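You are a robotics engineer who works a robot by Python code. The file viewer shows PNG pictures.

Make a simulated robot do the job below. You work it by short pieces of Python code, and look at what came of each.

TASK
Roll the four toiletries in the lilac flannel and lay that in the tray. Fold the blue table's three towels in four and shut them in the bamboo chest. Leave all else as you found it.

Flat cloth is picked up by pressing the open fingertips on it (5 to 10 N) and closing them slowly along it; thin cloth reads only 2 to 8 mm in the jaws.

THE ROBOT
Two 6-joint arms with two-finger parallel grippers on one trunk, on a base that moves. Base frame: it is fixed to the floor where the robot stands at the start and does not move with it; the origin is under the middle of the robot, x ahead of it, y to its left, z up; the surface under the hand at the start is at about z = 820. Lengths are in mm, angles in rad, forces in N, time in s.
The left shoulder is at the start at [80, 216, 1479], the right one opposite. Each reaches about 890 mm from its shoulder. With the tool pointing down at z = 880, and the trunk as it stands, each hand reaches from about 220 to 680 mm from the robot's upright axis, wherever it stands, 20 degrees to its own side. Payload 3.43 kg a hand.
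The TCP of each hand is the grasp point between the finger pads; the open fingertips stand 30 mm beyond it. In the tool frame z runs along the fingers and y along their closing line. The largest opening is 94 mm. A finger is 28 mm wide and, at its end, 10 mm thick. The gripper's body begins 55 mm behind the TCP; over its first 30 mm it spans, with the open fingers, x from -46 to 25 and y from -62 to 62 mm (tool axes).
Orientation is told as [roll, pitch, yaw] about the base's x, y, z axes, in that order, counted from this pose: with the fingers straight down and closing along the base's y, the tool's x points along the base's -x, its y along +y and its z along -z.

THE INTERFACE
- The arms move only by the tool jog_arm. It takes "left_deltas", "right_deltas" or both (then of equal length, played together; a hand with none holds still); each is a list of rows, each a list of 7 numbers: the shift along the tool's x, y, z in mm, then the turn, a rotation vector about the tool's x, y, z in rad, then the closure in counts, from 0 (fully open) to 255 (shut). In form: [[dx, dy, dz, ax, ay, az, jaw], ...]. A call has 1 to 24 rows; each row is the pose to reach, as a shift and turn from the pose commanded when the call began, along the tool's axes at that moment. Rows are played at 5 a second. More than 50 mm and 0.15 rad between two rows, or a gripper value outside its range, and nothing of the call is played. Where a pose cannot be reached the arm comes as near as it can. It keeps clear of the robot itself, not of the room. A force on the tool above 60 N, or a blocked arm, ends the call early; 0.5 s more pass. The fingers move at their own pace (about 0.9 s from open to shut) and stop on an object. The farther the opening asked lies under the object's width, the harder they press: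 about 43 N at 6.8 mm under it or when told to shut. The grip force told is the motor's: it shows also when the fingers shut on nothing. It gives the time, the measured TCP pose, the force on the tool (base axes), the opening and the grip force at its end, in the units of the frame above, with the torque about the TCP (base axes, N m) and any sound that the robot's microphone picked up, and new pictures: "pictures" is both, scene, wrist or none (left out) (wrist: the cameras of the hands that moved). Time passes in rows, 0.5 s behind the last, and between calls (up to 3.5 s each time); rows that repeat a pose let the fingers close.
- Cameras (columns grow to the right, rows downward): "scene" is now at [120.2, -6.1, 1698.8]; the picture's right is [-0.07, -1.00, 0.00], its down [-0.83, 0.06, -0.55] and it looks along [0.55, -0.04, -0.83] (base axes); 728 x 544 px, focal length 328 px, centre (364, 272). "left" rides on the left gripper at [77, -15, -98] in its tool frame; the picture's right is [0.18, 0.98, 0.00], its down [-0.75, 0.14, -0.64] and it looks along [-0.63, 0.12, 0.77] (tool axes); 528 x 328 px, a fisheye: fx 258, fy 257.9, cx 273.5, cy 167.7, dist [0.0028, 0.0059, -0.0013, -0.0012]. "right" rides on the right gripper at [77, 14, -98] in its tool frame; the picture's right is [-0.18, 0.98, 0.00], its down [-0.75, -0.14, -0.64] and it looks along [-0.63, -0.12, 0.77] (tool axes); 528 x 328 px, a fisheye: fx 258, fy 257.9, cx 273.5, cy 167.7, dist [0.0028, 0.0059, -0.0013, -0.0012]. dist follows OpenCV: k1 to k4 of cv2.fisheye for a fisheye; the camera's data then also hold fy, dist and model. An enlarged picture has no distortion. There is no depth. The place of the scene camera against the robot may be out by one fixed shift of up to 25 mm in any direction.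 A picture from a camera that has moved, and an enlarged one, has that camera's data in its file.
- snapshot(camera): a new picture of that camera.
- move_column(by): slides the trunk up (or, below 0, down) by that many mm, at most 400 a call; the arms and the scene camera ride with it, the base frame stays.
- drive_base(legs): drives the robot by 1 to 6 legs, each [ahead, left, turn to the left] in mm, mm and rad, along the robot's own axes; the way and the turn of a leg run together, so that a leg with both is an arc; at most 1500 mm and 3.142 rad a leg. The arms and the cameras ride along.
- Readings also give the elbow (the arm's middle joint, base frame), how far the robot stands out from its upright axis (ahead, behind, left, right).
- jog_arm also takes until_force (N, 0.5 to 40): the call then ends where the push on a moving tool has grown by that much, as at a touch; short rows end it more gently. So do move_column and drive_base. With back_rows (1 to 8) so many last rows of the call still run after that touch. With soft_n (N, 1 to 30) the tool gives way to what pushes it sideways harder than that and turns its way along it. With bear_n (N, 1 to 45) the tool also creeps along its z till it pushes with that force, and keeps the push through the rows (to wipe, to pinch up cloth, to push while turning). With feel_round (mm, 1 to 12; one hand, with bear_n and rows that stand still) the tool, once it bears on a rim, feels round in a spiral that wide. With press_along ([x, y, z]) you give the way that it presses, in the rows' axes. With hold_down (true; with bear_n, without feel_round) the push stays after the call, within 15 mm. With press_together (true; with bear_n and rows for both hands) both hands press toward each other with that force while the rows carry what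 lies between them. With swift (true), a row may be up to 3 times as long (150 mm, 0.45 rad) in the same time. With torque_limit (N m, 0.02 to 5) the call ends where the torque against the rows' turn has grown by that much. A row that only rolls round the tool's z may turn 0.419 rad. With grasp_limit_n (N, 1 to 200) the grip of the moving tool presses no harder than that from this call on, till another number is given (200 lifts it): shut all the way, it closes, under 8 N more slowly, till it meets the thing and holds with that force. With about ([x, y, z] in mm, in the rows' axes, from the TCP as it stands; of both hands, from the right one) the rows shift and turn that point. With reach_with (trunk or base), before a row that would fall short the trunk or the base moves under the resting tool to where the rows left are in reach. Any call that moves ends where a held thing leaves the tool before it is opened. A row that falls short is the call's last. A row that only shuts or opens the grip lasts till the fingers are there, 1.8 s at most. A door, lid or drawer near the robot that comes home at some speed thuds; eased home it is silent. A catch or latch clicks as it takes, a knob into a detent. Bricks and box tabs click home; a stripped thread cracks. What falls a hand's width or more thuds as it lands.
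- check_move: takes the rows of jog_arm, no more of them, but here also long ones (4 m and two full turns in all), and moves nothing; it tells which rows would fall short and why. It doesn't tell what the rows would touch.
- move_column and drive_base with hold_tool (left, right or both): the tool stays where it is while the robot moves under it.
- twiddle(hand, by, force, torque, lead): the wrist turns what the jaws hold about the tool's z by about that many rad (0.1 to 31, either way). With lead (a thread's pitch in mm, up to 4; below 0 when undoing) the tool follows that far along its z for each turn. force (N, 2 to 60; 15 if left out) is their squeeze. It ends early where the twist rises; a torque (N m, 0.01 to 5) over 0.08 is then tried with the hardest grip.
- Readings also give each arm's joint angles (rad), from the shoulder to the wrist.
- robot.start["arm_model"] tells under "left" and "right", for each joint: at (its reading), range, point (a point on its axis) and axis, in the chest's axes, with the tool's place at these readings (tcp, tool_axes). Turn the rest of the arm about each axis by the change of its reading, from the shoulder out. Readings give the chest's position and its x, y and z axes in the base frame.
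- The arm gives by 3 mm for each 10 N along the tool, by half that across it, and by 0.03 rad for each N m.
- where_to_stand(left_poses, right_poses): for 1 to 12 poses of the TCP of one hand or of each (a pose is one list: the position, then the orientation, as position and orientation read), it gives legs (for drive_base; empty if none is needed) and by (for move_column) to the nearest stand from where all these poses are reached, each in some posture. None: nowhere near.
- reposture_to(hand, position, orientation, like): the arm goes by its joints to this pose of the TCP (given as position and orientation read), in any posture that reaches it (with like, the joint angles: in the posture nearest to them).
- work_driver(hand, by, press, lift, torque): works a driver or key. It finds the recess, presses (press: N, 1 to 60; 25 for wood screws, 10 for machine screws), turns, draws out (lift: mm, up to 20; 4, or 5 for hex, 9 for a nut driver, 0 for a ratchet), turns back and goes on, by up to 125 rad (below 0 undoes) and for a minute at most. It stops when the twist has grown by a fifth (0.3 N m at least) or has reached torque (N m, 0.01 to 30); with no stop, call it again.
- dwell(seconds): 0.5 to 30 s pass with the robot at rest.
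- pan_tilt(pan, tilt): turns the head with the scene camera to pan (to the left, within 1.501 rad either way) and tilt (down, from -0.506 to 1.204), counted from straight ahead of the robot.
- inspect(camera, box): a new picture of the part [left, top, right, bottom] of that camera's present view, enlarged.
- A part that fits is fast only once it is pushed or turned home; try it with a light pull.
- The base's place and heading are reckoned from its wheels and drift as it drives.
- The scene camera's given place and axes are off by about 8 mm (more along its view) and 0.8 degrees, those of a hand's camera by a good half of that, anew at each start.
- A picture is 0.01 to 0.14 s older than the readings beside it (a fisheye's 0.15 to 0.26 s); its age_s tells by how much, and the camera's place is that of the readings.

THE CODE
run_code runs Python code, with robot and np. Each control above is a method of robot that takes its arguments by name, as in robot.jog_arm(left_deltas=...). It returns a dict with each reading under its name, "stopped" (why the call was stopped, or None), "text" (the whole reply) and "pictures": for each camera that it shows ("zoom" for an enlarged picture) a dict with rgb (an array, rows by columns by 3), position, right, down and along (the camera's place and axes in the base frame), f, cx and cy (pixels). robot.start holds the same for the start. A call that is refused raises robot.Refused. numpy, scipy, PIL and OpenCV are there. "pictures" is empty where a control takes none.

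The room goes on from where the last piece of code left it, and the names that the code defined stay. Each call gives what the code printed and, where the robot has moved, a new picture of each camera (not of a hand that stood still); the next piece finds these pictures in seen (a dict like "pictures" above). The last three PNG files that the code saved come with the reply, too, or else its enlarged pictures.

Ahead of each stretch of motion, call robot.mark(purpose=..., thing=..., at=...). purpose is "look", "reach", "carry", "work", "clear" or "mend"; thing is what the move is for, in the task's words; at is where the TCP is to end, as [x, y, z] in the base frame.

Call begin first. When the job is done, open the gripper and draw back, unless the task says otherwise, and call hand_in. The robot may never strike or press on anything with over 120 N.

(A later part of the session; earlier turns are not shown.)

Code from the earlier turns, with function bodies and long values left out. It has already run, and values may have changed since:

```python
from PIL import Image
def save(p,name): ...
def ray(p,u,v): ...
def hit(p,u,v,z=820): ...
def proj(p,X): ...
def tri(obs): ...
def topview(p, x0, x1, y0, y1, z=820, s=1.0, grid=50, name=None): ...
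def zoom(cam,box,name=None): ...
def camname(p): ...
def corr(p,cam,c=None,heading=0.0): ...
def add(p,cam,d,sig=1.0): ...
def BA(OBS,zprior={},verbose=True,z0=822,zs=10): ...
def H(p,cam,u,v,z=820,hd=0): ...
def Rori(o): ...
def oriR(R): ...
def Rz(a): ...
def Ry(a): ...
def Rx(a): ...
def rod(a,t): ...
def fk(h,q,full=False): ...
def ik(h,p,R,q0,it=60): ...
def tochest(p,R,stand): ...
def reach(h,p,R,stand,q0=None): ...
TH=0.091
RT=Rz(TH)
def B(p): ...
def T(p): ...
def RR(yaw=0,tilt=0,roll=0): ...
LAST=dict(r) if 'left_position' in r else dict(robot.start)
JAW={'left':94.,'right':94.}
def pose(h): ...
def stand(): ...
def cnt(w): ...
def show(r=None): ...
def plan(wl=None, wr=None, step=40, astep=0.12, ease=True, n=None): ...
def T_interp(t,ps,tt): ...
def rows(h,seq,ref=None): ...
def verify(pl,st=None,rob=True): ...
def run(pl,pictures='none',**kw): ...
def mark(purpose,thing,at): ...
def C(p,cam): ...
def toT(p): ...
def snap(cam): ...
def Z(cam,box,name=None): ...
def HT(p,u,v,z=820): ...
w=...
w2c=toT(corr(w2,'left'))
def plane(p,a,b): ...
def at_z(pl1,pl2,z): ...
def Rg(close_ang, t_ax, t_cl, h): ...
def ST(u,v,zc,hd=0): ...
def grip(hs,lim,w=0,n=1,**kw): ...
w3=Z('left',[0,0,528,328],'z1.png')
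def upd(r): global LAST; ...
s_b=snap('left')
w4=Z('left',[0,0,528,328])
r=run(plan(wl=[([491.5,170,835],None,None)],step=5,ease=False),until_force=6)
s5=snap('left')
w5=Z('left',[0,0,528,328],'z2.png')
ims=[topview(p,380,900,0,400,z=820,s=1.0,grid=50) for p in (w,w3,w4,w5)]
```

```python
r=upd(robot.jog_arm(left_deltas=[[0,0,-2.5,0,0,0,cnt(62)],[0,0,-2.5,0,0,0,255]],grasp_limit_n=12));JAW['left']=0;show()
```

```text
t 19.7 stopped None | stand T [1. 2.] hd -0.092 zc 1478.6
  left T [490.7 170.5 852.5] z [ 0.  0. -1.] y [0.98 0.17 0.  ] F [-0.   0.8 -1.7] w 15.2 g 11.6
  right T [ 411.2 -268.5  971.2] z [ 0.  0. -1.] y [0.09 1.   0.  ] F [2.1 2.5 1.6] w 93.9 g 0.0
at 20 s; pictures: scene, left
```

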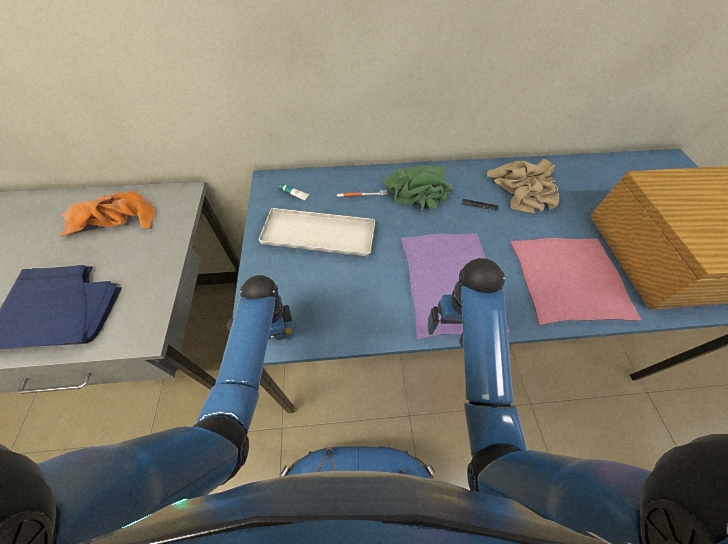

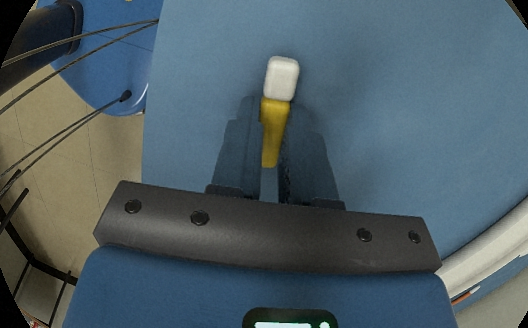

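```python
def hold(pl,n=1):
    return {h:s+[s[-1]]*n for h,s in pl.items()}
def pre(pT,R,st_new):
    # pose now that becomes pT,R once the robot stands at st_new
    pc,Rc=tochest(B(pT),R,st_new);x,y,hd,zc=stand()
    return T(Rz(hd)@pc+[x,y,zc]),Rz(hd)@Rc
def goto(u,v,hd=0.0,**kw):
    x,y,h0=LAST['robot x, y, heading'];d=Rz(h0).T@(B([u,v,0])-[x,y,0]);dh=TH+hd-h0
    # a leg runs as an arc: undo that
    if abs(dh)>1e-4:
        A=np.array([[np.sin(dh),-(1-np.cos(dh))],[1-np.cos(dh),np.sin(dh)]])/dh;d[:2]=np.linalg.solve(A,d[:2])
    return upd(robot.drive_base(legs=[[float(d[0]),float(d[1]),float(dh)]],**kw))
stB=ST(290,-180,1340)
Rc_=Rg(-0.34,0,0,'right')
pR,RRr=pre([922,-527,915],Rc_,stB)
pL,RL=pre([660,-100,925],RR(-np.pi/2,-0.3),stB)
p0=T(pose('left')[0]);q0=T(pose('right')[0])
pl=plan(wl=[(p0+[0,0,45],None,None,25),(pL,RL,None)],wr=[(q0+[35,-20,5],RR(0.25,-0.05),80),(pR,RRr,62)])
if verify(pl):
    mark('carry','lip balm',[651,-292,858])
    r=run(pl);show()
    r=goto(290,-180);show()
```

```text
left 12 rows; margin 0.12 maxjump 0.13 bad [] q [-0.53 -0.15  0.    2.31 -0.16 -1.89 -1.11]
right 12 rows; margin 0.14 maxjump 0.13 bad [] q [ 0.23  0.66  0.    1.17 -0.   -1.82 -1.46]
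check: every row is in reach
t 22.6 stopped None | stand T [1. 2.] hd -0.092 zc 1478.6
  left T [ 375.7   45.2 1064.2] z [ 0.29 -0.02 -0.96] y [ 0.95 -0.08  0.3 ] F [-0.4  1.3 -1.5] w 15.2 g 11.7
  right T [ 597.9 -404.  1053.6] z [-0. -0. -1.] y [-0.91  0.42  0.  ] F [1.4 1.5 1.2] w 62.0 g 0.1
t 26.0 stopped None | stand T [ 287. -186.] hd -0.001 zc 1478.6
  left T [ 654.8 -107.8 1064.2] z [ 0.3  -0.   -0.96] y [ 0.96 -0.    0.3 ] F [ 1.2  0.2 -0.3] w 15.2 g 11.7
  right T [ 915.4 -535.9 1054.5] z [ 0.   -0.01 -1.  ] y [-0.94  0.34 -0.  ] F [0.6 0.  0.5] w 62.0 g 0.0
at 26 s; pictures: scene, right, left
```

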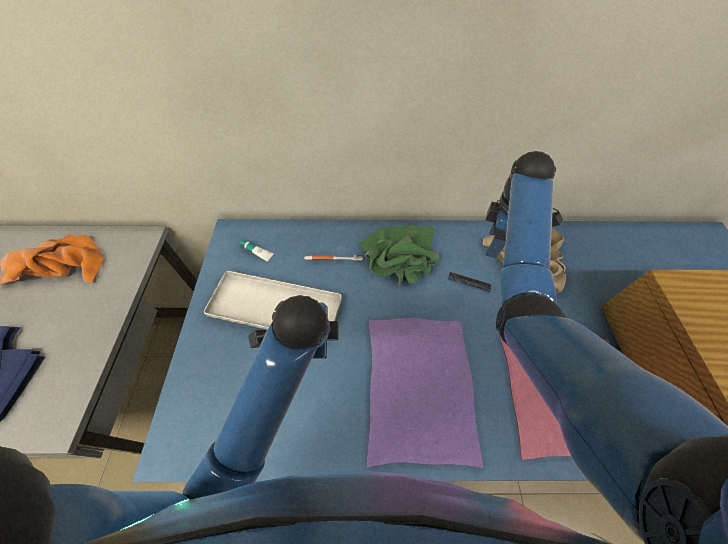

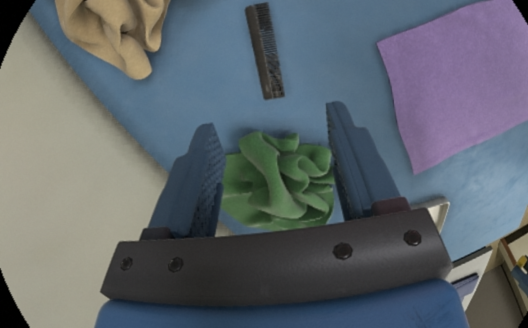

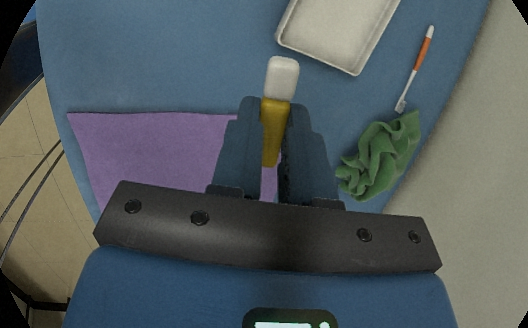

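```python
scB=snap('scene');srB=snap('right');slB=snap('left')
zB1=Z('scene',[195,215,385,335],'z1.png')
zB2=Z('scene',[350,215,520,335],'z2.png')
zB3=Z('scene',[340,305,540,480])
a=topview(scB,400,1200,-700,330,s=0.9,grid=50)
b=topview(srB,400,1200,-700,-100,s=0.9,grid=50)
Image.fromarray(np.hstack([a,b])).save('z3.png')
print('comb R',HT(srB,258,5,823),HT(srB,274,98,823))
print('flannel R',HT(srB,377,42,824),HT(srB,416,174,824),'scene',HT(scB,461,321,824),HT(scB,369,320,824),HT(scB,367,467,824),HT(scB,483,468,824),'left',HT(slB,67,113,824))
print('brush L',HT(slB,431,26,827),HT(slB,399,112,826))
```

```text
comb R [ 903.3 -595.4  823. ] [ 951.2 -475.9  823. ]
flannel R [ 791.3 -484.4  824. ] [ 791.4 -221.   824. ] scene [ 794.8 -485.4  824. ] [ 797.2 -220.6  824. ] [ 434.2 -212.2  824. ] [ 431.7 -475.8  824. ] left [ 436.6 -206.1  824. ]
brush L [1005.3  -14.2  827. ] [1016.6 -199.   826. ]
at 26 s; pictures: z1.png, z2.png, z3.png
```

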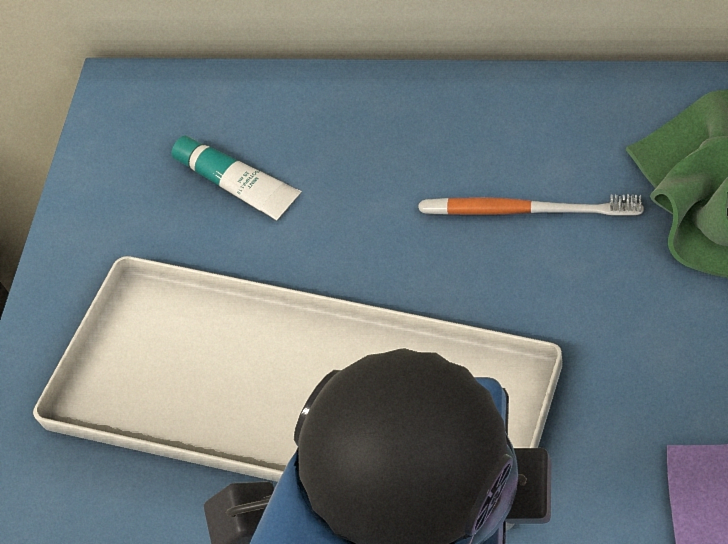

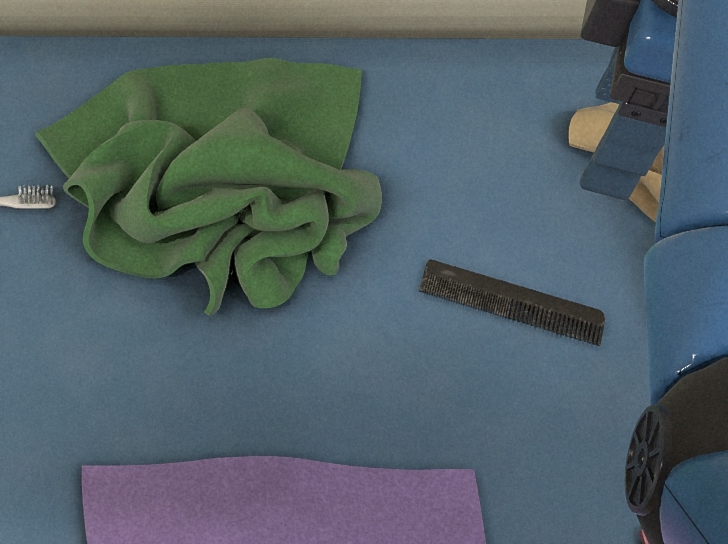

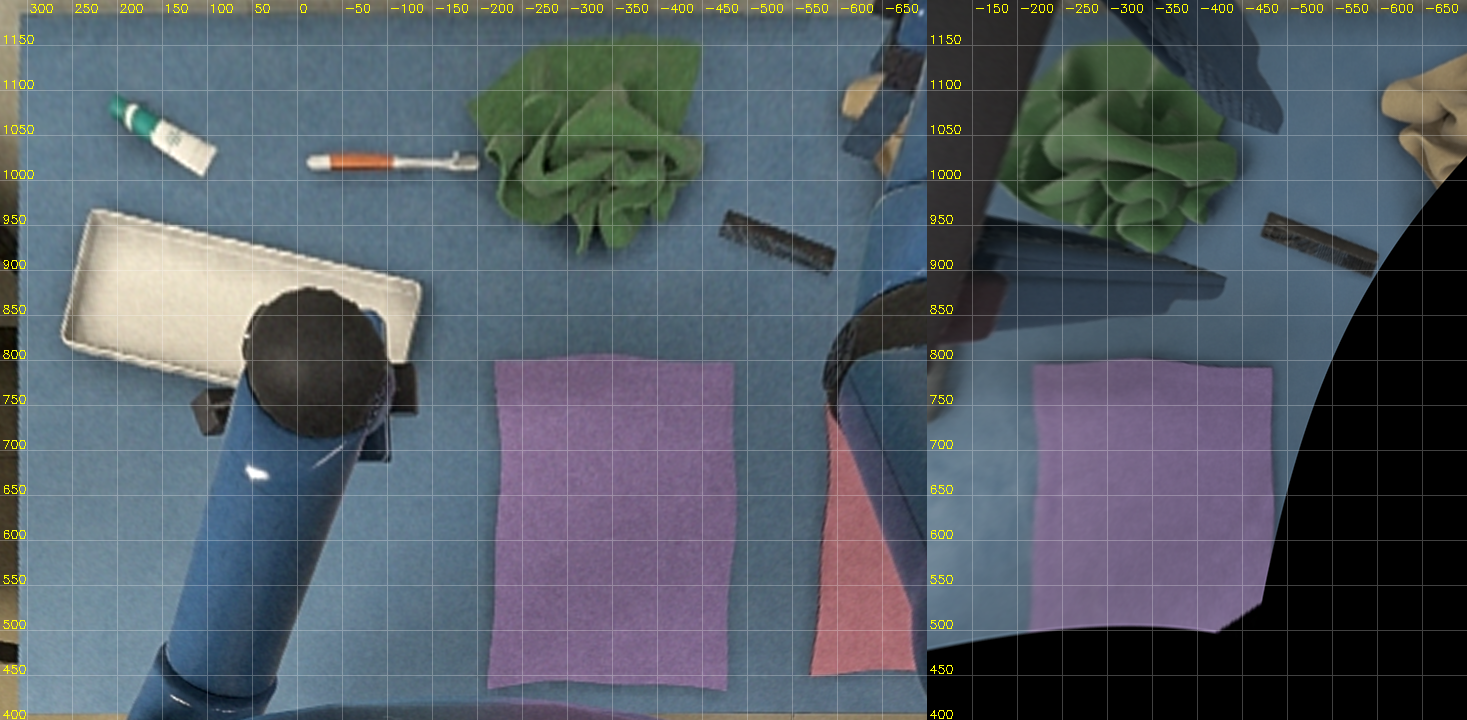

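```python
mark('reach','comb',[928,-535,851])
r=upd(robot.move_column(by=-135));show()
Rc_=Rg(-0.382,0,0,'right')
r=run(hold(plan(wr=[([928,-535,880],Rc_,58)],step=15),1));show()
sr=snap('right');zc1=Z('right',[190,0,350,190],'z1.png')
```

```text
t 28.2 stopped None | stand T [ 287. -186.] hd -0.001 zc 1343.7
  left T [ 656.2 -108.2  929.8] z [ 0.3  -0.   -0.96] y [ 0.96 -0.    0.3 ] F [-2.6  0.4 -0.9] w 15.2 g 11.1
  right T [ 916.7 -537.2  919.3] z [-0. -0. -1.] y [-0.94  0.34  0.  ] F [1.3 0.9 1.4] w 62.0 g 0.1
t 29.5 stopped None | stand T [ 287. -186.] hd -0.001 zc 1343.7
  left T [ 656.1 -108.4  929.2] z [ 0.3  -0.   -0.96] y [ 0.96 -0.    0.3 ] F [-2.4  0.3 -0.7] w 15.2 g 12.1
  right T [ 927.8 -534.6  878.9] z [ 0. -0. -1.] y [-0.93  0.37 -0.  ] F [0.8 0.  0.5] w 58.9 g 0.1
at 30 s; pictures: scene, right, left, z1.png
```

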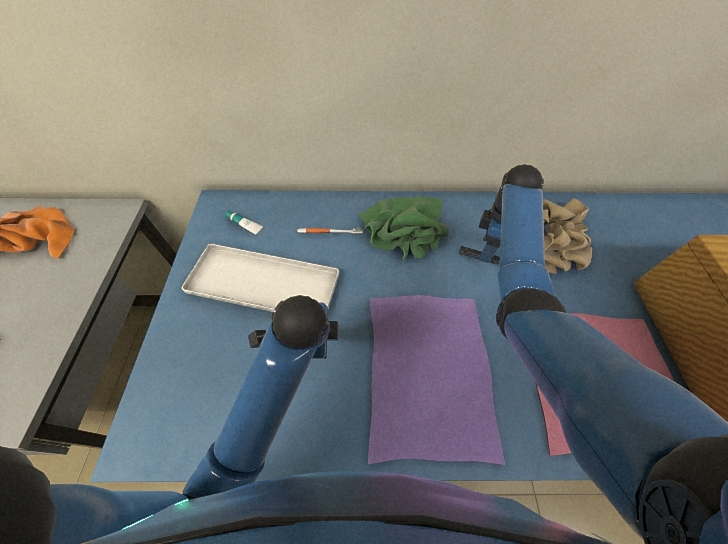

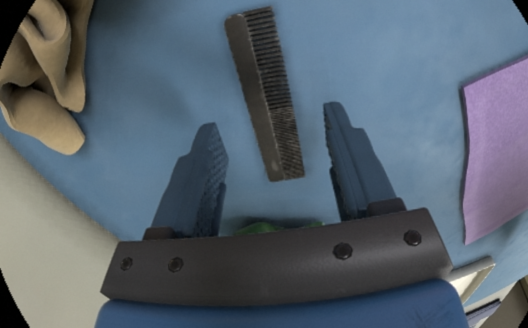

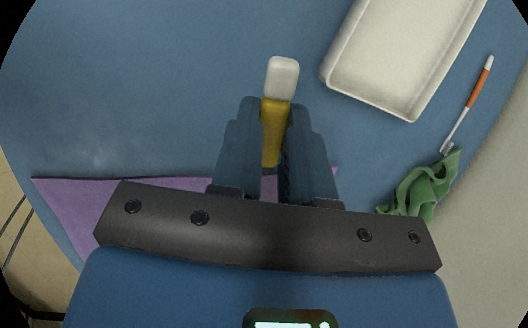

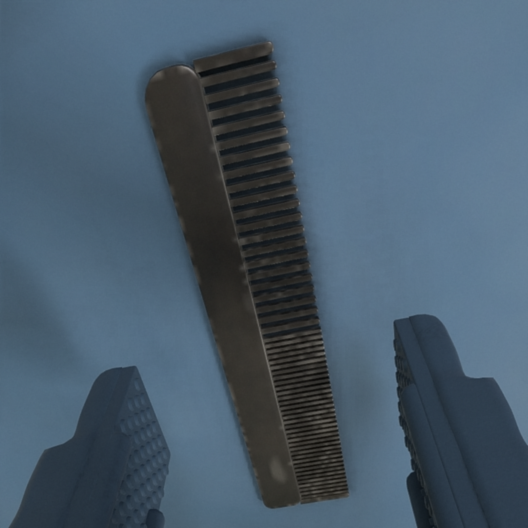

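```python
cs=np.array([HT(zc1,*a,823) for a in ((143,72),(271,40),(348,496),(265,508))]);print(cs,cs.mean(0))
cm=cs.mean(0)
r=run(plan(wr=[([cm[0],cm[1],844],None,None)],step=5,ease=False),until_force=5);show()
r=upd(robot.jog_arm(right_deltas=[[0,0,-0.3,0,0,0,255]],grasp_limit_n=12));JAW['right']=0;show()
```

```text
[[ 919.  -602.7  823. ]
 [ 893.  -592.8  823. ]
 [ 938.8 -471.7  823. ]
 [ 966.  -482.1  823. ]] [ 929.2   -537.325  823.   ]
t 31.7 stopped stopped in row 8 (right hand): the force on the tool changed by as much as was asked; the commanded pose now lies on the row's line, as far along as the tool got | stand T [ 287. -186.] hd -0.001 zc 1343.7
  left T [ 656.2 -108.4  929. ] z [ 0.3  -0.   -0.96] y [ 0.96 -0.    0.3 ] F [-2.7  1.6 -0.3] w 15.2 g 11.5
  right T [ 929.  -536.7  850.2] z [ 0. -0. -1.] y [-0.93  0.37 -0.  ] F [1.  2.2 3.2] w 58.9 g 0.0
  >> stopped in row 8 (right hand): the force on the tool changed by as much as was asked; the commanded pose now lies on the row's line, as far along as the tool got
t 34.3 stopped None | stand T [ 287. -186.] hd -0.001 zc 1343.7
  left T [ 656.1 -108.4  929.1] z [ 0.3  -0.   -0.96] y [ 0.96 -0.    0.3 ] F [-2.6  1.5 -0.2] w 15.2 g 11.4
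  right T [ 928.8 -536.8  850.8] z [-0. -0. -1.] y [-0.93  0.37  0.  ] F [1.6 1.3 3.7] w 29.4 g 11.3
at 34 s; pictures: scene, right
```

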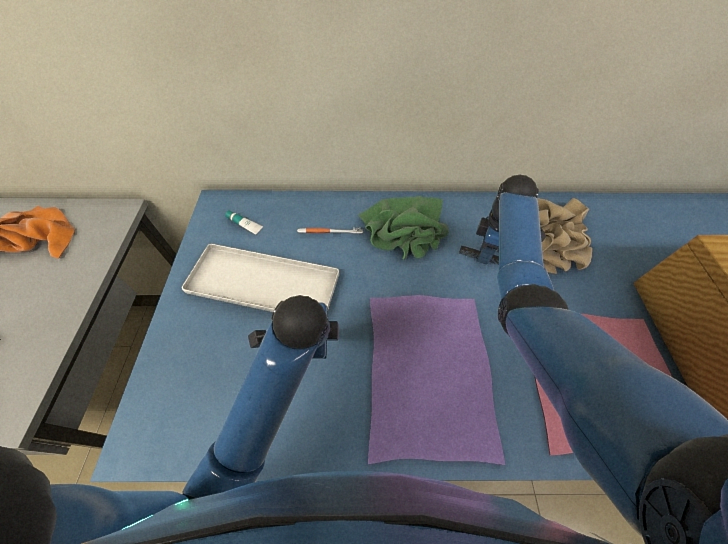

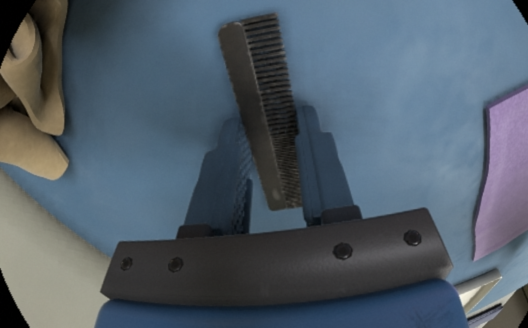

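```python
RvR=RR(np.pi/2);RvL=RR(-np.pi/2)
pl=hold(plan(wr=[([920,-532,885],None,None,18),([700,-372,885],RvR,None,35),([672,-357,862],RvR,None,15),([672,-357,856],RvR,None,5)]),1)
if verify(pl):
    mark('carry','comb',[672,-357,856])
    r=run(pl);show()
```

```text
right 16 rows; margin 0.0 maxjump 0.17 bad [8, 9, 10] q [-0.15 -0.1   0.    2.05 -0.   -1.94 -1.42]
check: right hand would fall short: row 10, 11 (row 10: joint 5 at its end (1 is at the shoulder); short by 10.0 mm and 0.017 rad; another posture of the arm reaches the last pose; with reach_with the robot looks for a place from which the rows are in reach)
at 34 s; pictures: scene
```

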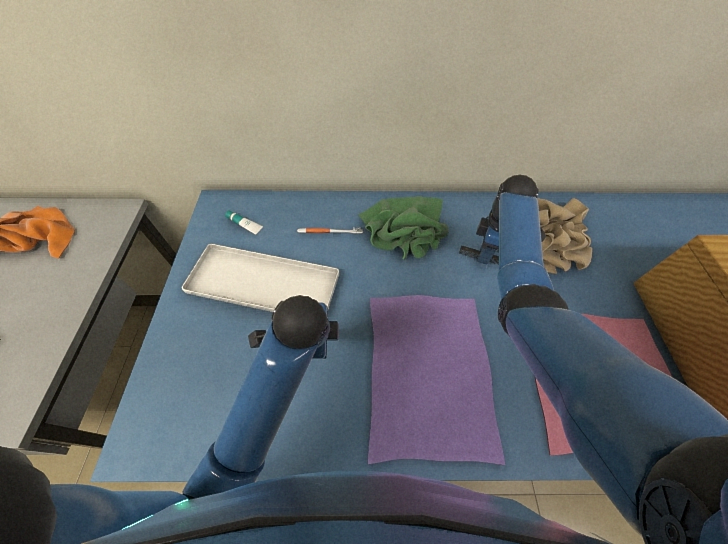

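```python
pl=hold(plan(wr=[([920,-532,885],None,None,18),([705,-374,882],RR(np.pi/2,-0.14),None,35),([672,-357,862],RR(np.pi/2,-0.04),None,15),([672,-357,856],RvR,None,5)]),1)
if verify(pl):
    mark('carry','comb',[672,-357,856])
    r=run(pl);show()
```

```text
right 16 rows; margin 0.06 maxjump 0.17 bad [] q [-0.15 -0.1   0.    2.05 -0.   -1.94 -1.42]
check: every row is in reach
t 37.7 stopped None | stand T [ 287. -186.] hd -0.001 zc 1343.8
  left T [ 655.9 -108.3  929.1] z [ 0.3  -0.   -0.96] y [ 0.96 -0.    0.3 ] F [-2.6  1.5 -0.2] w 15.2 g 11.7
  right T [ 673.3 -355.5  855.7] z [ 0.  0. -1.] y [-1.    0.01 -0.  ] F [0.7 1.5 1.9] w 29.4 g 11.3
at 38 s; pictures: scene, right
```

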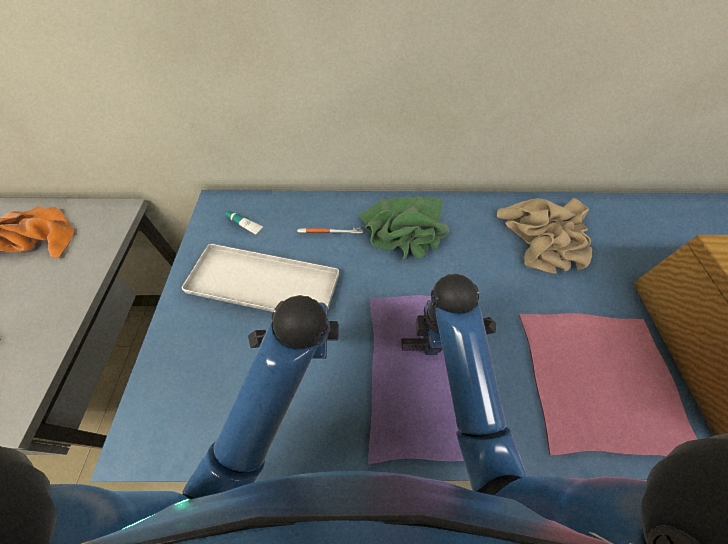

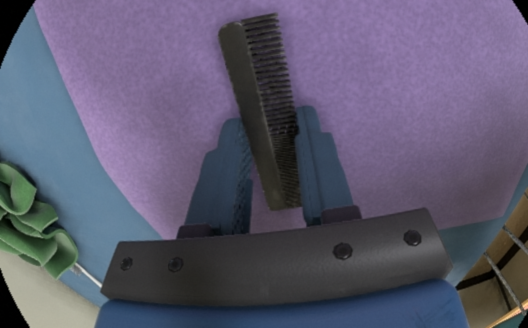

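```python
mark('clear','comb',[640,-650,925])
r=upd(robot.jog_arm(right_deltas=[[0,0,0,0,0,0,cnt(42)]]));JAW['right']=42
pl=hold(plan(wr=[([672,-362,885],RR(np.pi/2,-0.15),None,15),([660,-520,920],RR(np.pi/2,-0.3),None),([645,-640,925],None,None),([640,-650,925],None,None)],
 wl=[([656,-112,929],None,None),([652,-220,900],RR(-np.pi/2,-0.18),None),([647,-300,868],RR(-np.pi/2,-0.04),None,25),([647,-302,859],RvL,None,5)]),1)
if verify(pl):
    mark('carry','lip balm',[647,-302,859])
    r=run(pl);show()
zG=Z('scene',[345,190,465,275],'z1.png');zBe=Z('scene',[485,190,605,280],'z2.png')
```

```text
left 14 rows; margin 0.07 maxjump 0.1 bad [] q [-0.87  0.24  0.    1.65  0.   -1.89 -0.7 ]
right 14 rows; margin 0.08 maxjump 0.19 bad [] q [ 0.86  0.01  0.    2.13  0.24 -1.93 -2.32]
check: every row is in reach
t 45.7 stopped None | stand T [ 287. -186.] hd -0.001 zc 1343.7
  left T [ 647.2 -301.9  858.6] z [ 0. -0. -1.] y [ 1. -0.  0.] F [-1.9  0.5 -0.2] w 15.2 g 11.3
  right T [ 640.3 -650.2  924.6] z [ 0.29 -0.   -0.96] y [-0.96 -0.   -0.29] F [-0.9  1.5  1.5] w 42.2 g 0.0
at 46 s; pictures: scene, right, left, z1.png, z2.png
```

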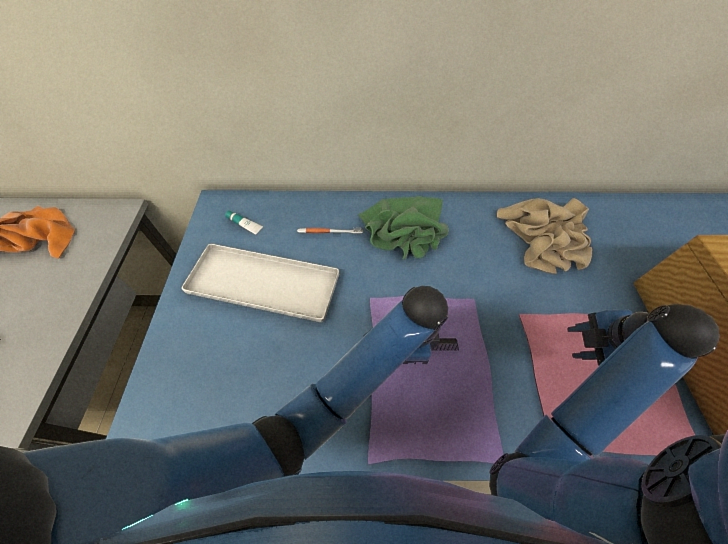

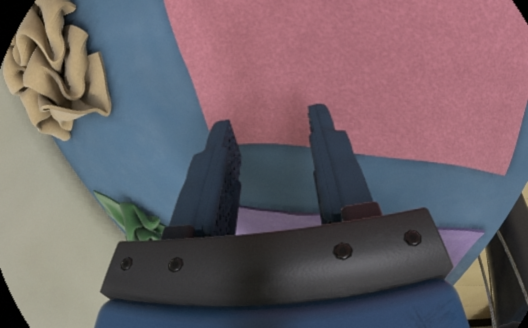

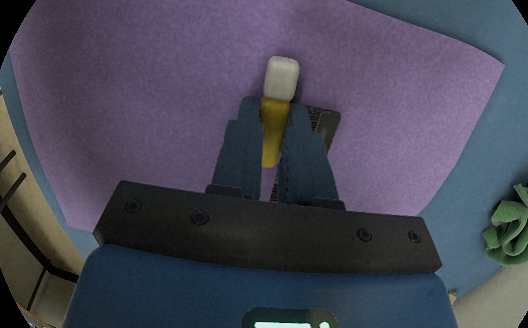

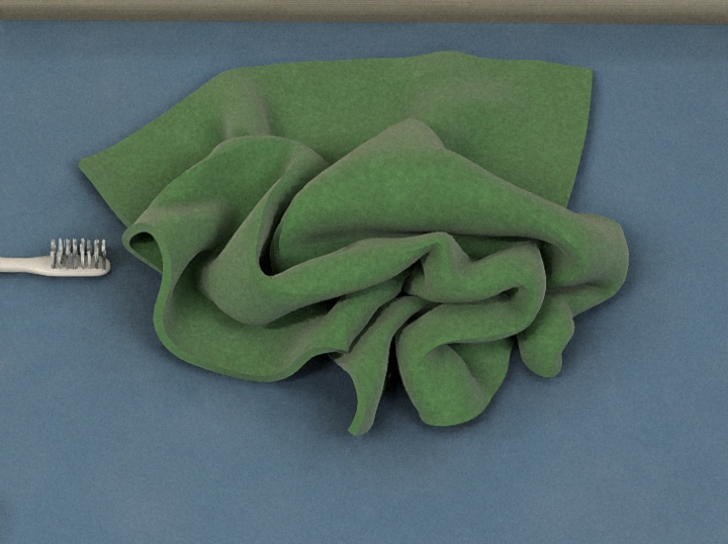

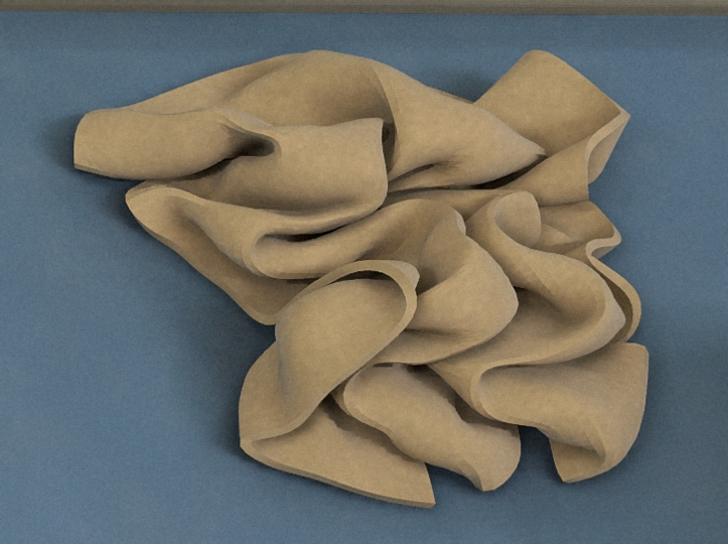

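```python
pa=HT(zB1,178,147,831);pb=HT(zB1,289,204,824);print(pa,pb,np.linalg.norm(pa-pb),HT(zB1,301,190,824),HT(zB1,276,219,824))
ax=(pa-pb)[:2];ax/=np.linalg.norm(ax);ca=np.arctan2(ax[1],ax[0])-np.pi/2;print(ca)
gp=pa[:2]-ax*48
for tc in (0.1,0.25,0.4):
  print(tc,[(round(ta,2),round(reach('left',B([*gp,848]),Rg(ca,ta,tc,'left'),stand())[1][3],2)) for ta in np.arange(0,0.4,0.05) if reach('left',B([*gp,848]),Rg(ca,ta,tc,'left'),stand())[0]])
Rp=Rg(ca,0.15,0.35,'left');zt=T(Rp[:,2])
G=np.array([*gp,823])-zt*30+[0,0,8]
print(G,zt)
pl=hold(plan(wl=[([647,-300,890],RR(-np.pi/2,-0.15),None,15),([800,-120,935],Rg(ca/2,0.25,0.15,'left'),50),(G-zt*55,Rp,62,36)]),1)
if verify(pl):
    mark('clear','lip balm',[647,-300,890])
    r=upd(robot.jog_arm(left_deltas=[[0,0,0,0,0,0,cnt(28)]]));JAW['left']=28
    pl=hold(plan(wl=[([647,-300,890],RR(-np.pi/2,-0.15),None,15),([800,-120,935],Rg(ca/2,0.25,0.15,'left'),50),(G-zt*55,Rp,62,36)]),1)
    mark('reach','toothpaste',G)
    r=run(pl);show()
    zp=Z('left',[190,0,370,180],'z1.png')
```

```text
[1071.5  197.   831. ] [1016.8   95.1  824. ] 115.86500765977624 [1031.5   87.1  824. ] [1001.4  103.5  824. ]
-0.49265301170315734
0.1 []
0.25 [(np.float64(0.35), np.float64(0.33))]
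0.4 [(np.float64(0.25), np.float64(0.24)), (np.float64(0.3), np.float64(0.47)), (np.float64(0.35), np.float64(0.56))]
[1040.221781    147.63629746  858.8647371 ] [ 0.28586319  0.23572686 -0.92882457]
left 21 rows; margin 0.05 maxjump 0.17 bad [] q [ 0.1   0.79  0.    0.86 -0.22 -1.33 -2.11]
check: every row is in reach
t 51.1 stopped None | stand T [ 287. -186.] hd -0.001 zc 1343.7
  left T [1023.7  135.7  910.5] z [ 0.29  0.24 -0.93] y [ 0.87 -0.46  0.15] F [-0.4 -0.2 -1.7] w 62.3 g 0.1
  right T [ 640.3 -649.9  924.6] z [ 0.29 -0.   -0.96] y [-0.96 -0.   -0.29] F [-0.9  1.4  1.5] w 42.2 g 0.0
at 51 s; pictures: scene, left, z1.png
```

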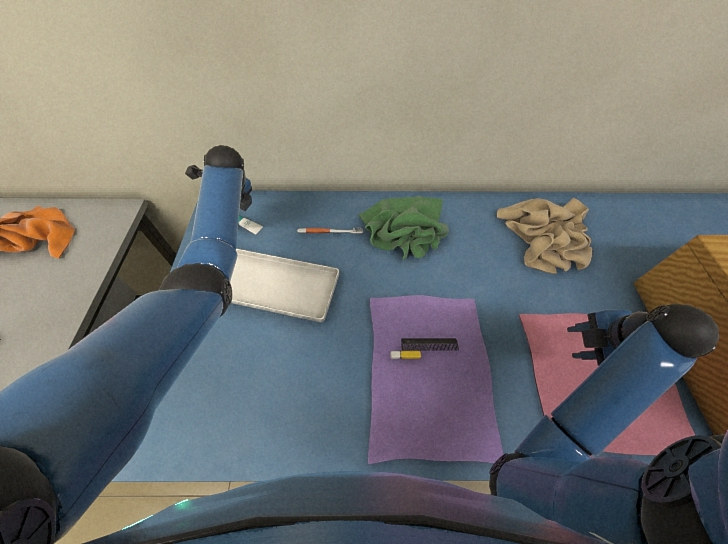

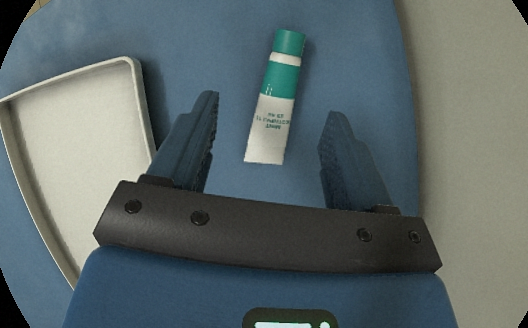

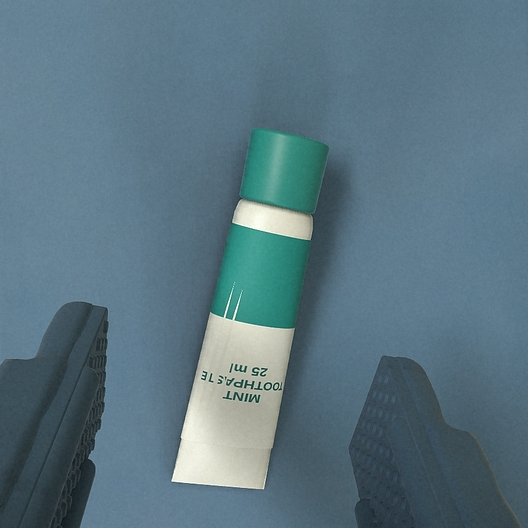

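```python
a1=HT(zp,290,134,838);a2=HT(zp,218,486,825);a3=HT(zp,262,275,838);print(a1,a2,a3,HT(zp,222,270,831),HT(zp,303,280,831))
ax=(a1-a2)[:2];ax/=np.linalg.norm(ax);ca=np.arctan2(ax[1],ax[0])-np.pi/2;print(ca)
gp=a1[:2]-ax*45
Rp=Rg(ca,0.18,0.35,'left');Rt_=RT.T@Rp;zt=Rt_[:,2]
def lowest(pT,R,w):
    Rt=RT.T@R
    return min((np.array(pT)+Rt@[x,y,30])[2] for x in (-11,11) for y in (-w/2-10,w/2+10))
G=np.array([*gp,831])-zt*29
print(G,lowest(G,Rp,52),lowest(G,Rp,24))
G=G+zt*(lowest(G,Rp,50)-821.5)/0.93;print(G,lowest(G,Rp,50))
pl=plan(wl=[(G-zt*20,Rp,50,14),(G,Rp,50,8)])
if verify(pl):
    r=run(pl,until_force=8);show()
```

```text
[1073.2  195.2  838. ] [1022.3   98.8  825. ] [1055.   162.6  838. ] [1045.1  167.1  831. ] [1068.6  156.4  831. ]
-0.48580237498565704
[1043.23282461  148.89015722  857.80168164] 819.9198031414629 822.4262171694245
[1042.76754236  148.55161629  859.19410432] 821.491255388365
left 7 rows; margin 0.18 maxjump 0.13 bad [] q [ 0.12  1.02  0.    0.22 -0.24 -0.91 -2.03]
check: every row is in reach
t 54.1 stopped None | stand T [ 287. -186.] hd -0.001 zc 1343.7
  left T [1042.2  148.3  858.8] z [ 0.3   0.23 -0.92] y [ 0.87 -0.46  0.17] F [-1.1  2.  -0.2] w 50.5 g 0.1
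  right T [ 640.5 -649.7  924.7] z [ 0.29 -0.   -0.96] y [-0.96 -0.   -0.29] F [-0.9  1.4  1.5] w 42.2 g 0.1
at 54 s; pictures: scene, left
```

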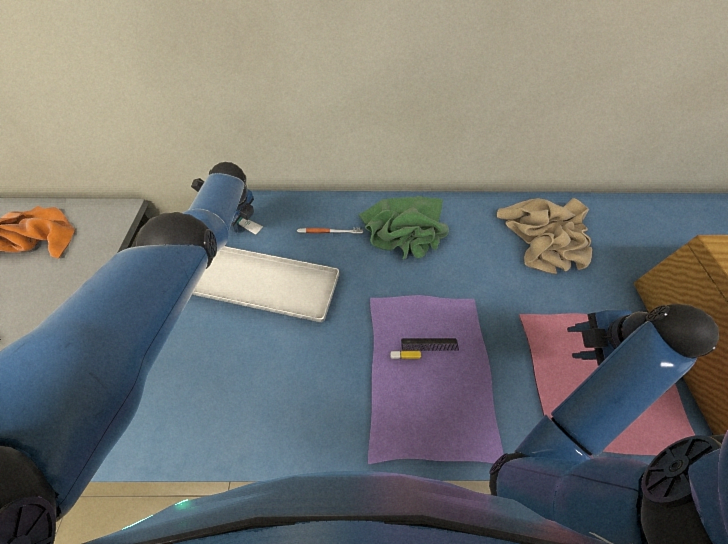

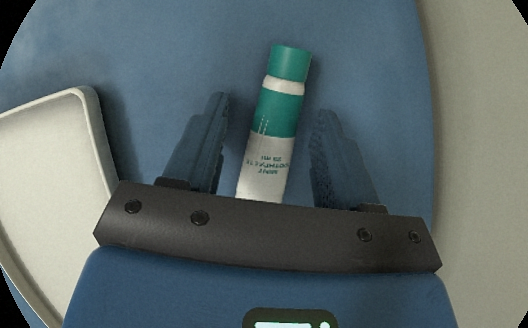

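```python
zf=Z('scene',[360,290,500,395],'z1.png')
r=grip(['left'],8);show()
def rel(h,P):  # a table point in the tool frame
    p,R=pose(h);return R.T@(B(P)-p)
off=rel('left',[*a1[:2],831])
topview(zf,600,810,-500,-210,z=828,s=3,grid=20,name='z2.png')
```

```text
t 56.0 stopped None | stand T [ 287. -186.] hd -0.001 zc 1343.1
  left T [1042.5  148.   859. ] z [ 0.3   0.23 -0.93] y [ 0.87 -0.46  0.17] F [-1.2  3.2  0.5] w 27.9 g 6.3
  right T [ 640.6 -649.8  924.7] z [ 0.29 -0.   -0.96] y [-0.96 -0.   -0.29] F [-1.3  1.6  1.9] w 42.2 g 0.1
at 56 s; pictures: scene, left, z1.png, z2.png
```

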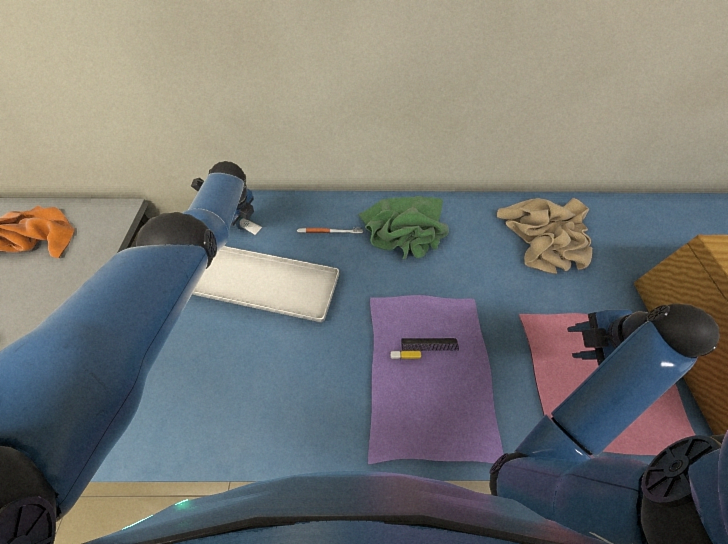

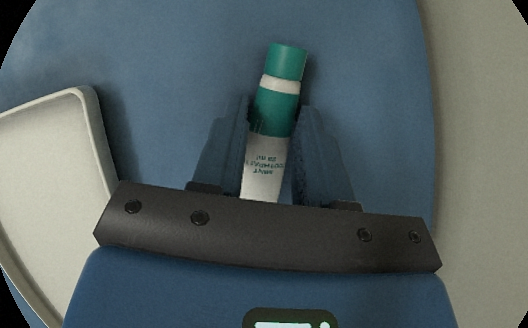

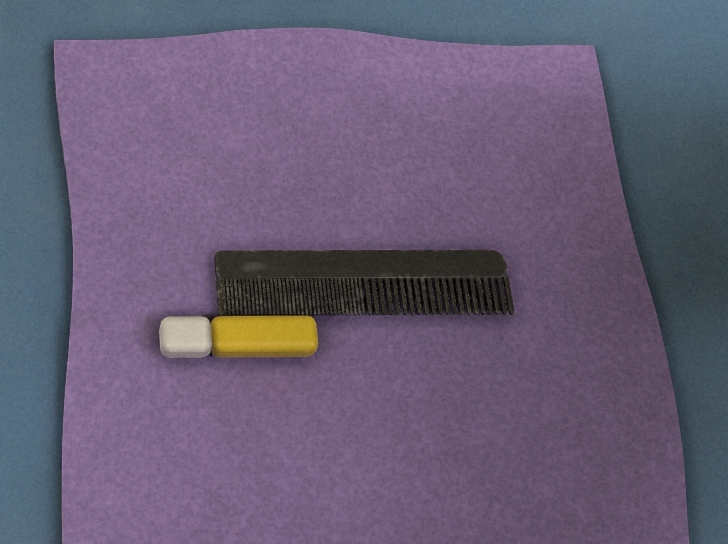

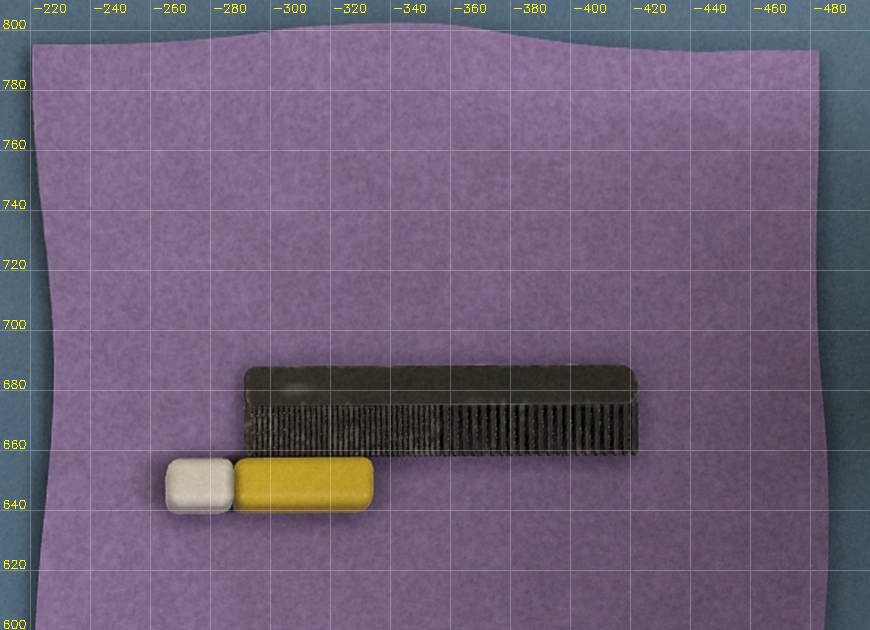

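```python
Rq=Rg(0,0.18,0.35,'left')
Gp=np.array([645,-338,831+5.5])-RT.T@Rq@off;print(Gp)
p0=T(pose('left')[0])
pl=hold(plan(wl=[(p0+[-12,-8,45],None,None,18),([830,-110,915],Rg(ca/2,0.25,0.3,'left'),None),(Gp+[0,0,32],Rg(0,0.22,0.3,'left'),None,35),(Gp,Rq,None,10)]),1)
if verify(pl):
    mark('carry','toothpaste',Gp)
    r=run(pl);show()
```

```text
[ 639.68962908 -394.07545597  864.53640075]
left 27 rows; margin 0.02 maxjump 0.2 bad [] q [-1.12  0.58  0.    1.09 -0.32 -1.9  -0.49]
check: left hand would fall short: row 17, 18, 19, 20, 21, 22, 23, 24 (row 17: the arm would meet the robot's body; short by 30.0 mm and 0.017 rad; no clear posture reaches the last pose from here; it does with the base -71.0 mm ahead and -71.0 to the left; it does with the tool turned by [-0.419, 0.314, 0.052] rad about the base axes; with reach_with the robot looks for a place from which the rows are in reach)
t 60.9 stopped None | stand T [ 287. -186.] hd -0.001 zc 1343.1
  left T [ 683.  -328.3  908.6] z [ 0.24  0.27 -0.93] y [ 0.97 -0.08  0.23] F [ 0.2  1.7 -1.6] w 27.6 g 6.5
  right T [ 640.5 -649.7  924.6] z [ 0.29 -0.   -0.96] y [-0.96 -0.   -0.29] F [0.5 0.9 2.2] w 42.2 g 0.1
  >> left hand out of reach, approached as far as the arm can: row 5 (row 5: the arm would meet the robot's body; short by 29.0 mm and 0.017 rad)
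at 61 s; pictures: scene, left
```

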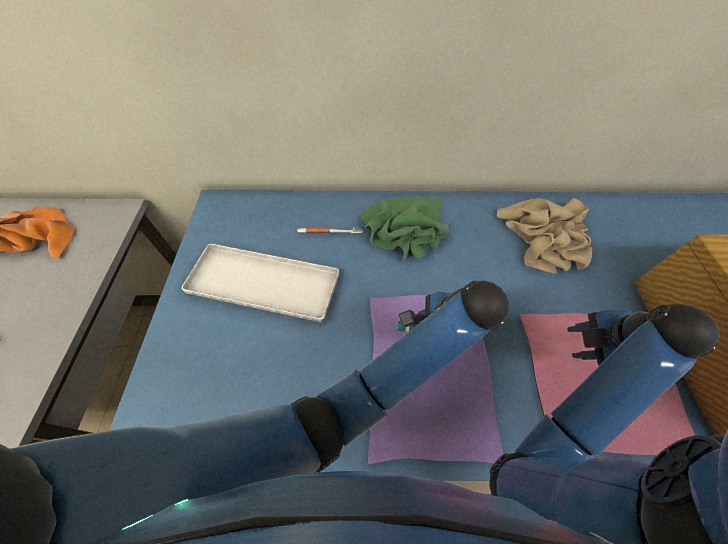

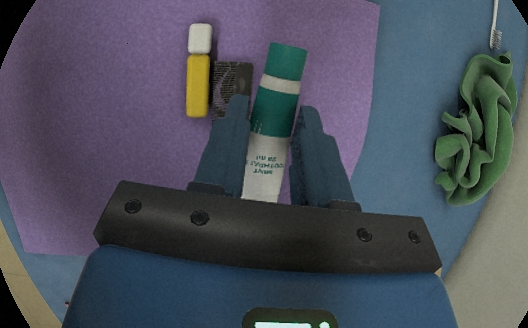

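```python
def verify(pl,st=None,rob=True):
    st=st or stand();good=True
    for h,seq in pl.items():
        q=np.array(LAST[h+'_joint angles']);mm=9;bad=[];jump=0
        for i,(p,R,j) in enumerate(seq):
            ok,q2,mg=reach(h,p,R,st,q);mm=min(mm,mg);jump=max(jump,np.abs(q2-q).max());q=q2
            if not ok: bad.append(i)
        print(h,len(seq),'rows; margin',round(mm,2),'maxjump',round(jump,2),'bad',bad,'q',np.round(q,2));good&=not bad
    if rob:
        N=len(next(iter(pl.values())));idx=np.unique(np.linspace(0,N-1,min(N,24)).round().astype(int))
        c=robot.check_move(**{h+'_deltas':rows(h,[s[i] for i in idx]) for h,s in pl.items()})
        good='every row is in reach' in c['text'] and 'short' not in c['text']
        if not good: print('check:',c['text'][:600])
    return good
stC=ST(287,-357,1343)
for h in ('left','right'): print(reach(h,*pose(h),stC))
mark('carry','toothpaste',Gp)
r=goto(287,-357,hold_tool='both');show()
sc=snap('scene');print(HT(sc,364,300))
topview(sc,420,1200,-700,0,z=826,s=1.1,grid=50,name='z2.png')
```

```text
(np.False_, array([-0.73612065,  0.07048003,  0.        ,  1.98590748, -0.41128925,
       -2.00713   , -1.07435072]), np.float64(0.0))
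(np.True_, array([ 0.34308715, -0.27209842,  0.        ,  2.40022592,  0.09887565,
       -1.84718652, -1.87720461]), np.float64(0.15994347758714222))
t 62.5 stopped None | stand T [ 286. -224.] hd -0.003 zc 1343.1
  left T [ 683.4 -327.9  907.6] z [ 0.25  0.27 -0.93] y [ 0.97 -0.08  0.23] F [ 1.1 -0.7 -2.9] w 27.6 g 6.2
  right T [ 640.2 -649.5  924.8] z [ 0.29 -0.   -0.96] y [-0.96 -0.   -0.29] F [-0.  -1.2  1.5] w 42.2 g 0.1
  >> cut short: leg 1
[ 792.5 -243.2  820. ]
at 62 s; pictures: scene, z2.png
```

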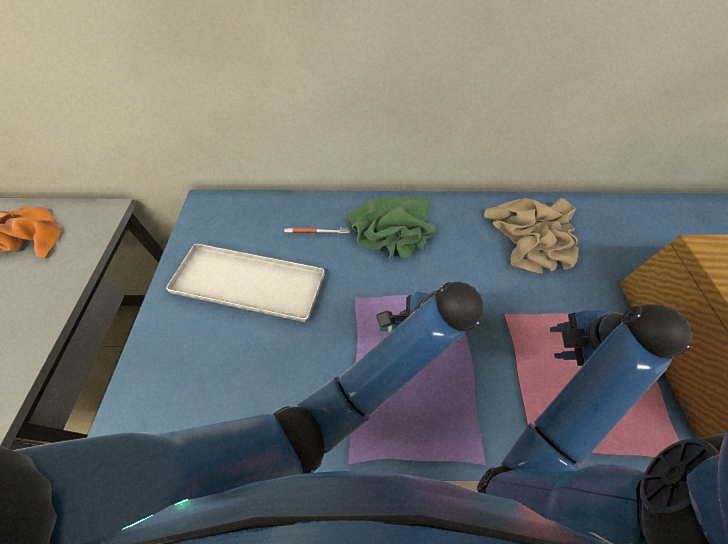

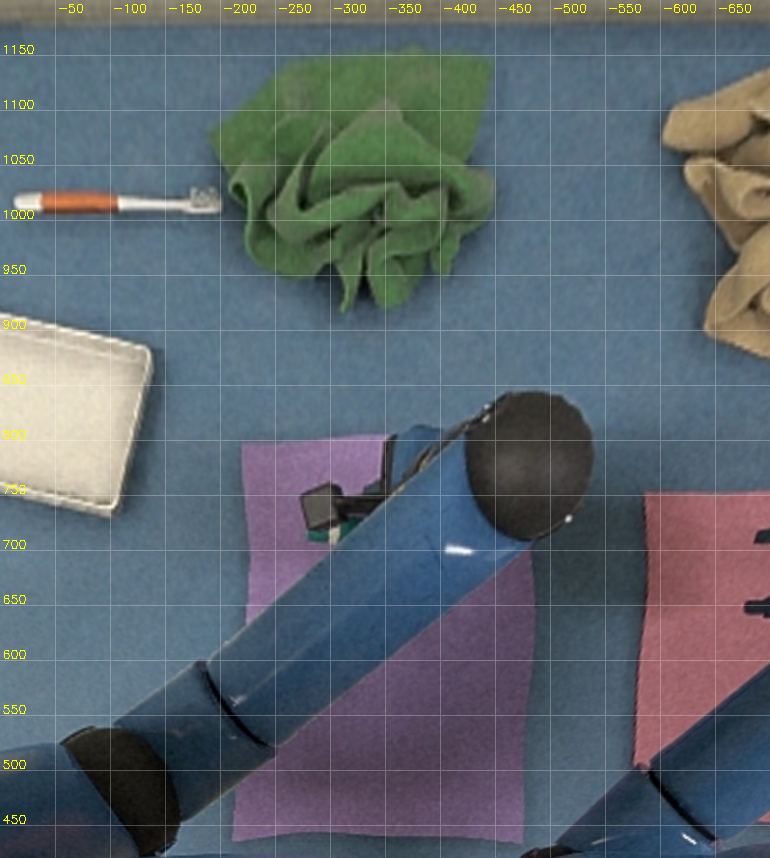

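```python
print(LAST['text'])
def test_at(st,**ps):
    a={}
    for h,(p,R) in ps.items():
        pp,Rr=pre(p,R,st);a[h+'_deltas']=rows(h,[(B(pp),Rr,JAW[h])])
    return robot.check_move(**a)['text'][:160]
for v in (-320,-357):
  for ta,tc in ((0.18,0.35),(0.15,0.25),(0.1,0.2)):
    Rq=Rg(0,ta,tc,'left');Gp=np.array([645,-338,831+5.5])-RT.T@Rq@off
    st=ST(287,v,1343);print(v,ta,tc,np.round(Gp),np.round(reach('left',B(Gp),Rq,st)[1],2),test_at(st,left=(Gp,Rq)))
```

```text
t: 62.5
left_position: [710.4, -264.4, 907.6]
left_orientation: [0.244, 0.285, -1.496]
left_contact_force: [1.2, -0.6, -2.9]
left_torque: [0.26, 0.0, 0.04]
left_width: 27.6
left_grip_force: 6.2
left_joint angles: [-0.949, 0.325, 0.0, 1.637, -0.405, -2.011, -0.834]
left_elbow: [465.0, -90.0, 1012.0]
right_position: [696.6, -588.6, 924.8]
right_orientation: [-0.295, 0.005, 1.665]
right_contact_force: [0.1, -1.2, 1.5]
right_torque: [0.22, 0.12, 0.17]
right_width: 42.2
right_grip_force: 0.1
right_joint angles: [0.766, -0.066, 0.0, 2.211, 0.216, -1.922, -2.248]
right_elbow: [414.0, -414.0, 979.0]
trunk travel left (down, up): [-675.0, 165.0]
robot x, y, heading: [305.3, -197.2, 0.088]
stands out: [430.0, 380.0, 360.0, 530.0]
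chest position: [305.8, -196.8, 1343.1]
chest axes: [[0.9962, 0.0866, -0.0002], [-0.0866, 0.9962, -0.0005], [0.0002, 0.0006, 1.0]]
head pan, tilt: [-0.002, 1.0]
cut short: leg 1
-320 0.18 0.35 [ 640. -394.  865.] [-0.99  0.23  0.    1.64 -0.38 -2.01 -0.7 ] left hand would fall short: row 1 (row 1: joint 5 at its end (1 is at the shoulder); short by 45.0 mm and 0.087 rad; the last pose is in reach with the trunk mo
-320 0.15 0.25 [ 640. -391.  870.] [-0.95  0.19  0.    1.73 -0.29 -2.01 -0.72] every row is in reach
-320 0.1 0.2 [ 641. -389.  873.] [-0.91  0.19  0.    1.75 -0.22 -2.01 -0.74] left hand would fall short: row 1 (row 1: joint 5 at its end (1 is at the shoulder); short by 43.0 mm and 0.122 rad; the last pose is in reach with the trunk mo
-357 0.18 0.35 [ 640. -394.  865.] [-0.94  0.14  0.    1.75 -0.39 -2.01 -0.76] left hand would fall short: row 1 (row 1: joint 5 at its end (1 is at the shoulder); short by 79.0 mm and 0.122 rad; the last pose is in reach with the trunk mo
-357 0.15 0.25 [ 640. -391.  870.] [-0.89  0.11  0.    1.83 -0.3  -2.01 -0.78] left hand would fall short: row 1 (row 1: joint 5 at its end (1 is at the shoulder); short by 56.0 mm and 0.07 rad; the last pose is in reach with the trunk mov
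-357 0.1 0.2 [ 641. -389.  873.] [-0.85  0.11  0.    1.85 -0.23 -2.01 -0.81] left hand would fall short: row 1 (row 1: joint 5 at its end (1 is at the shoulder); short by 67.0 mm and 0.14 rad; the last pose is in reach with the trunk mov
at 62 s; pictures: scene
```

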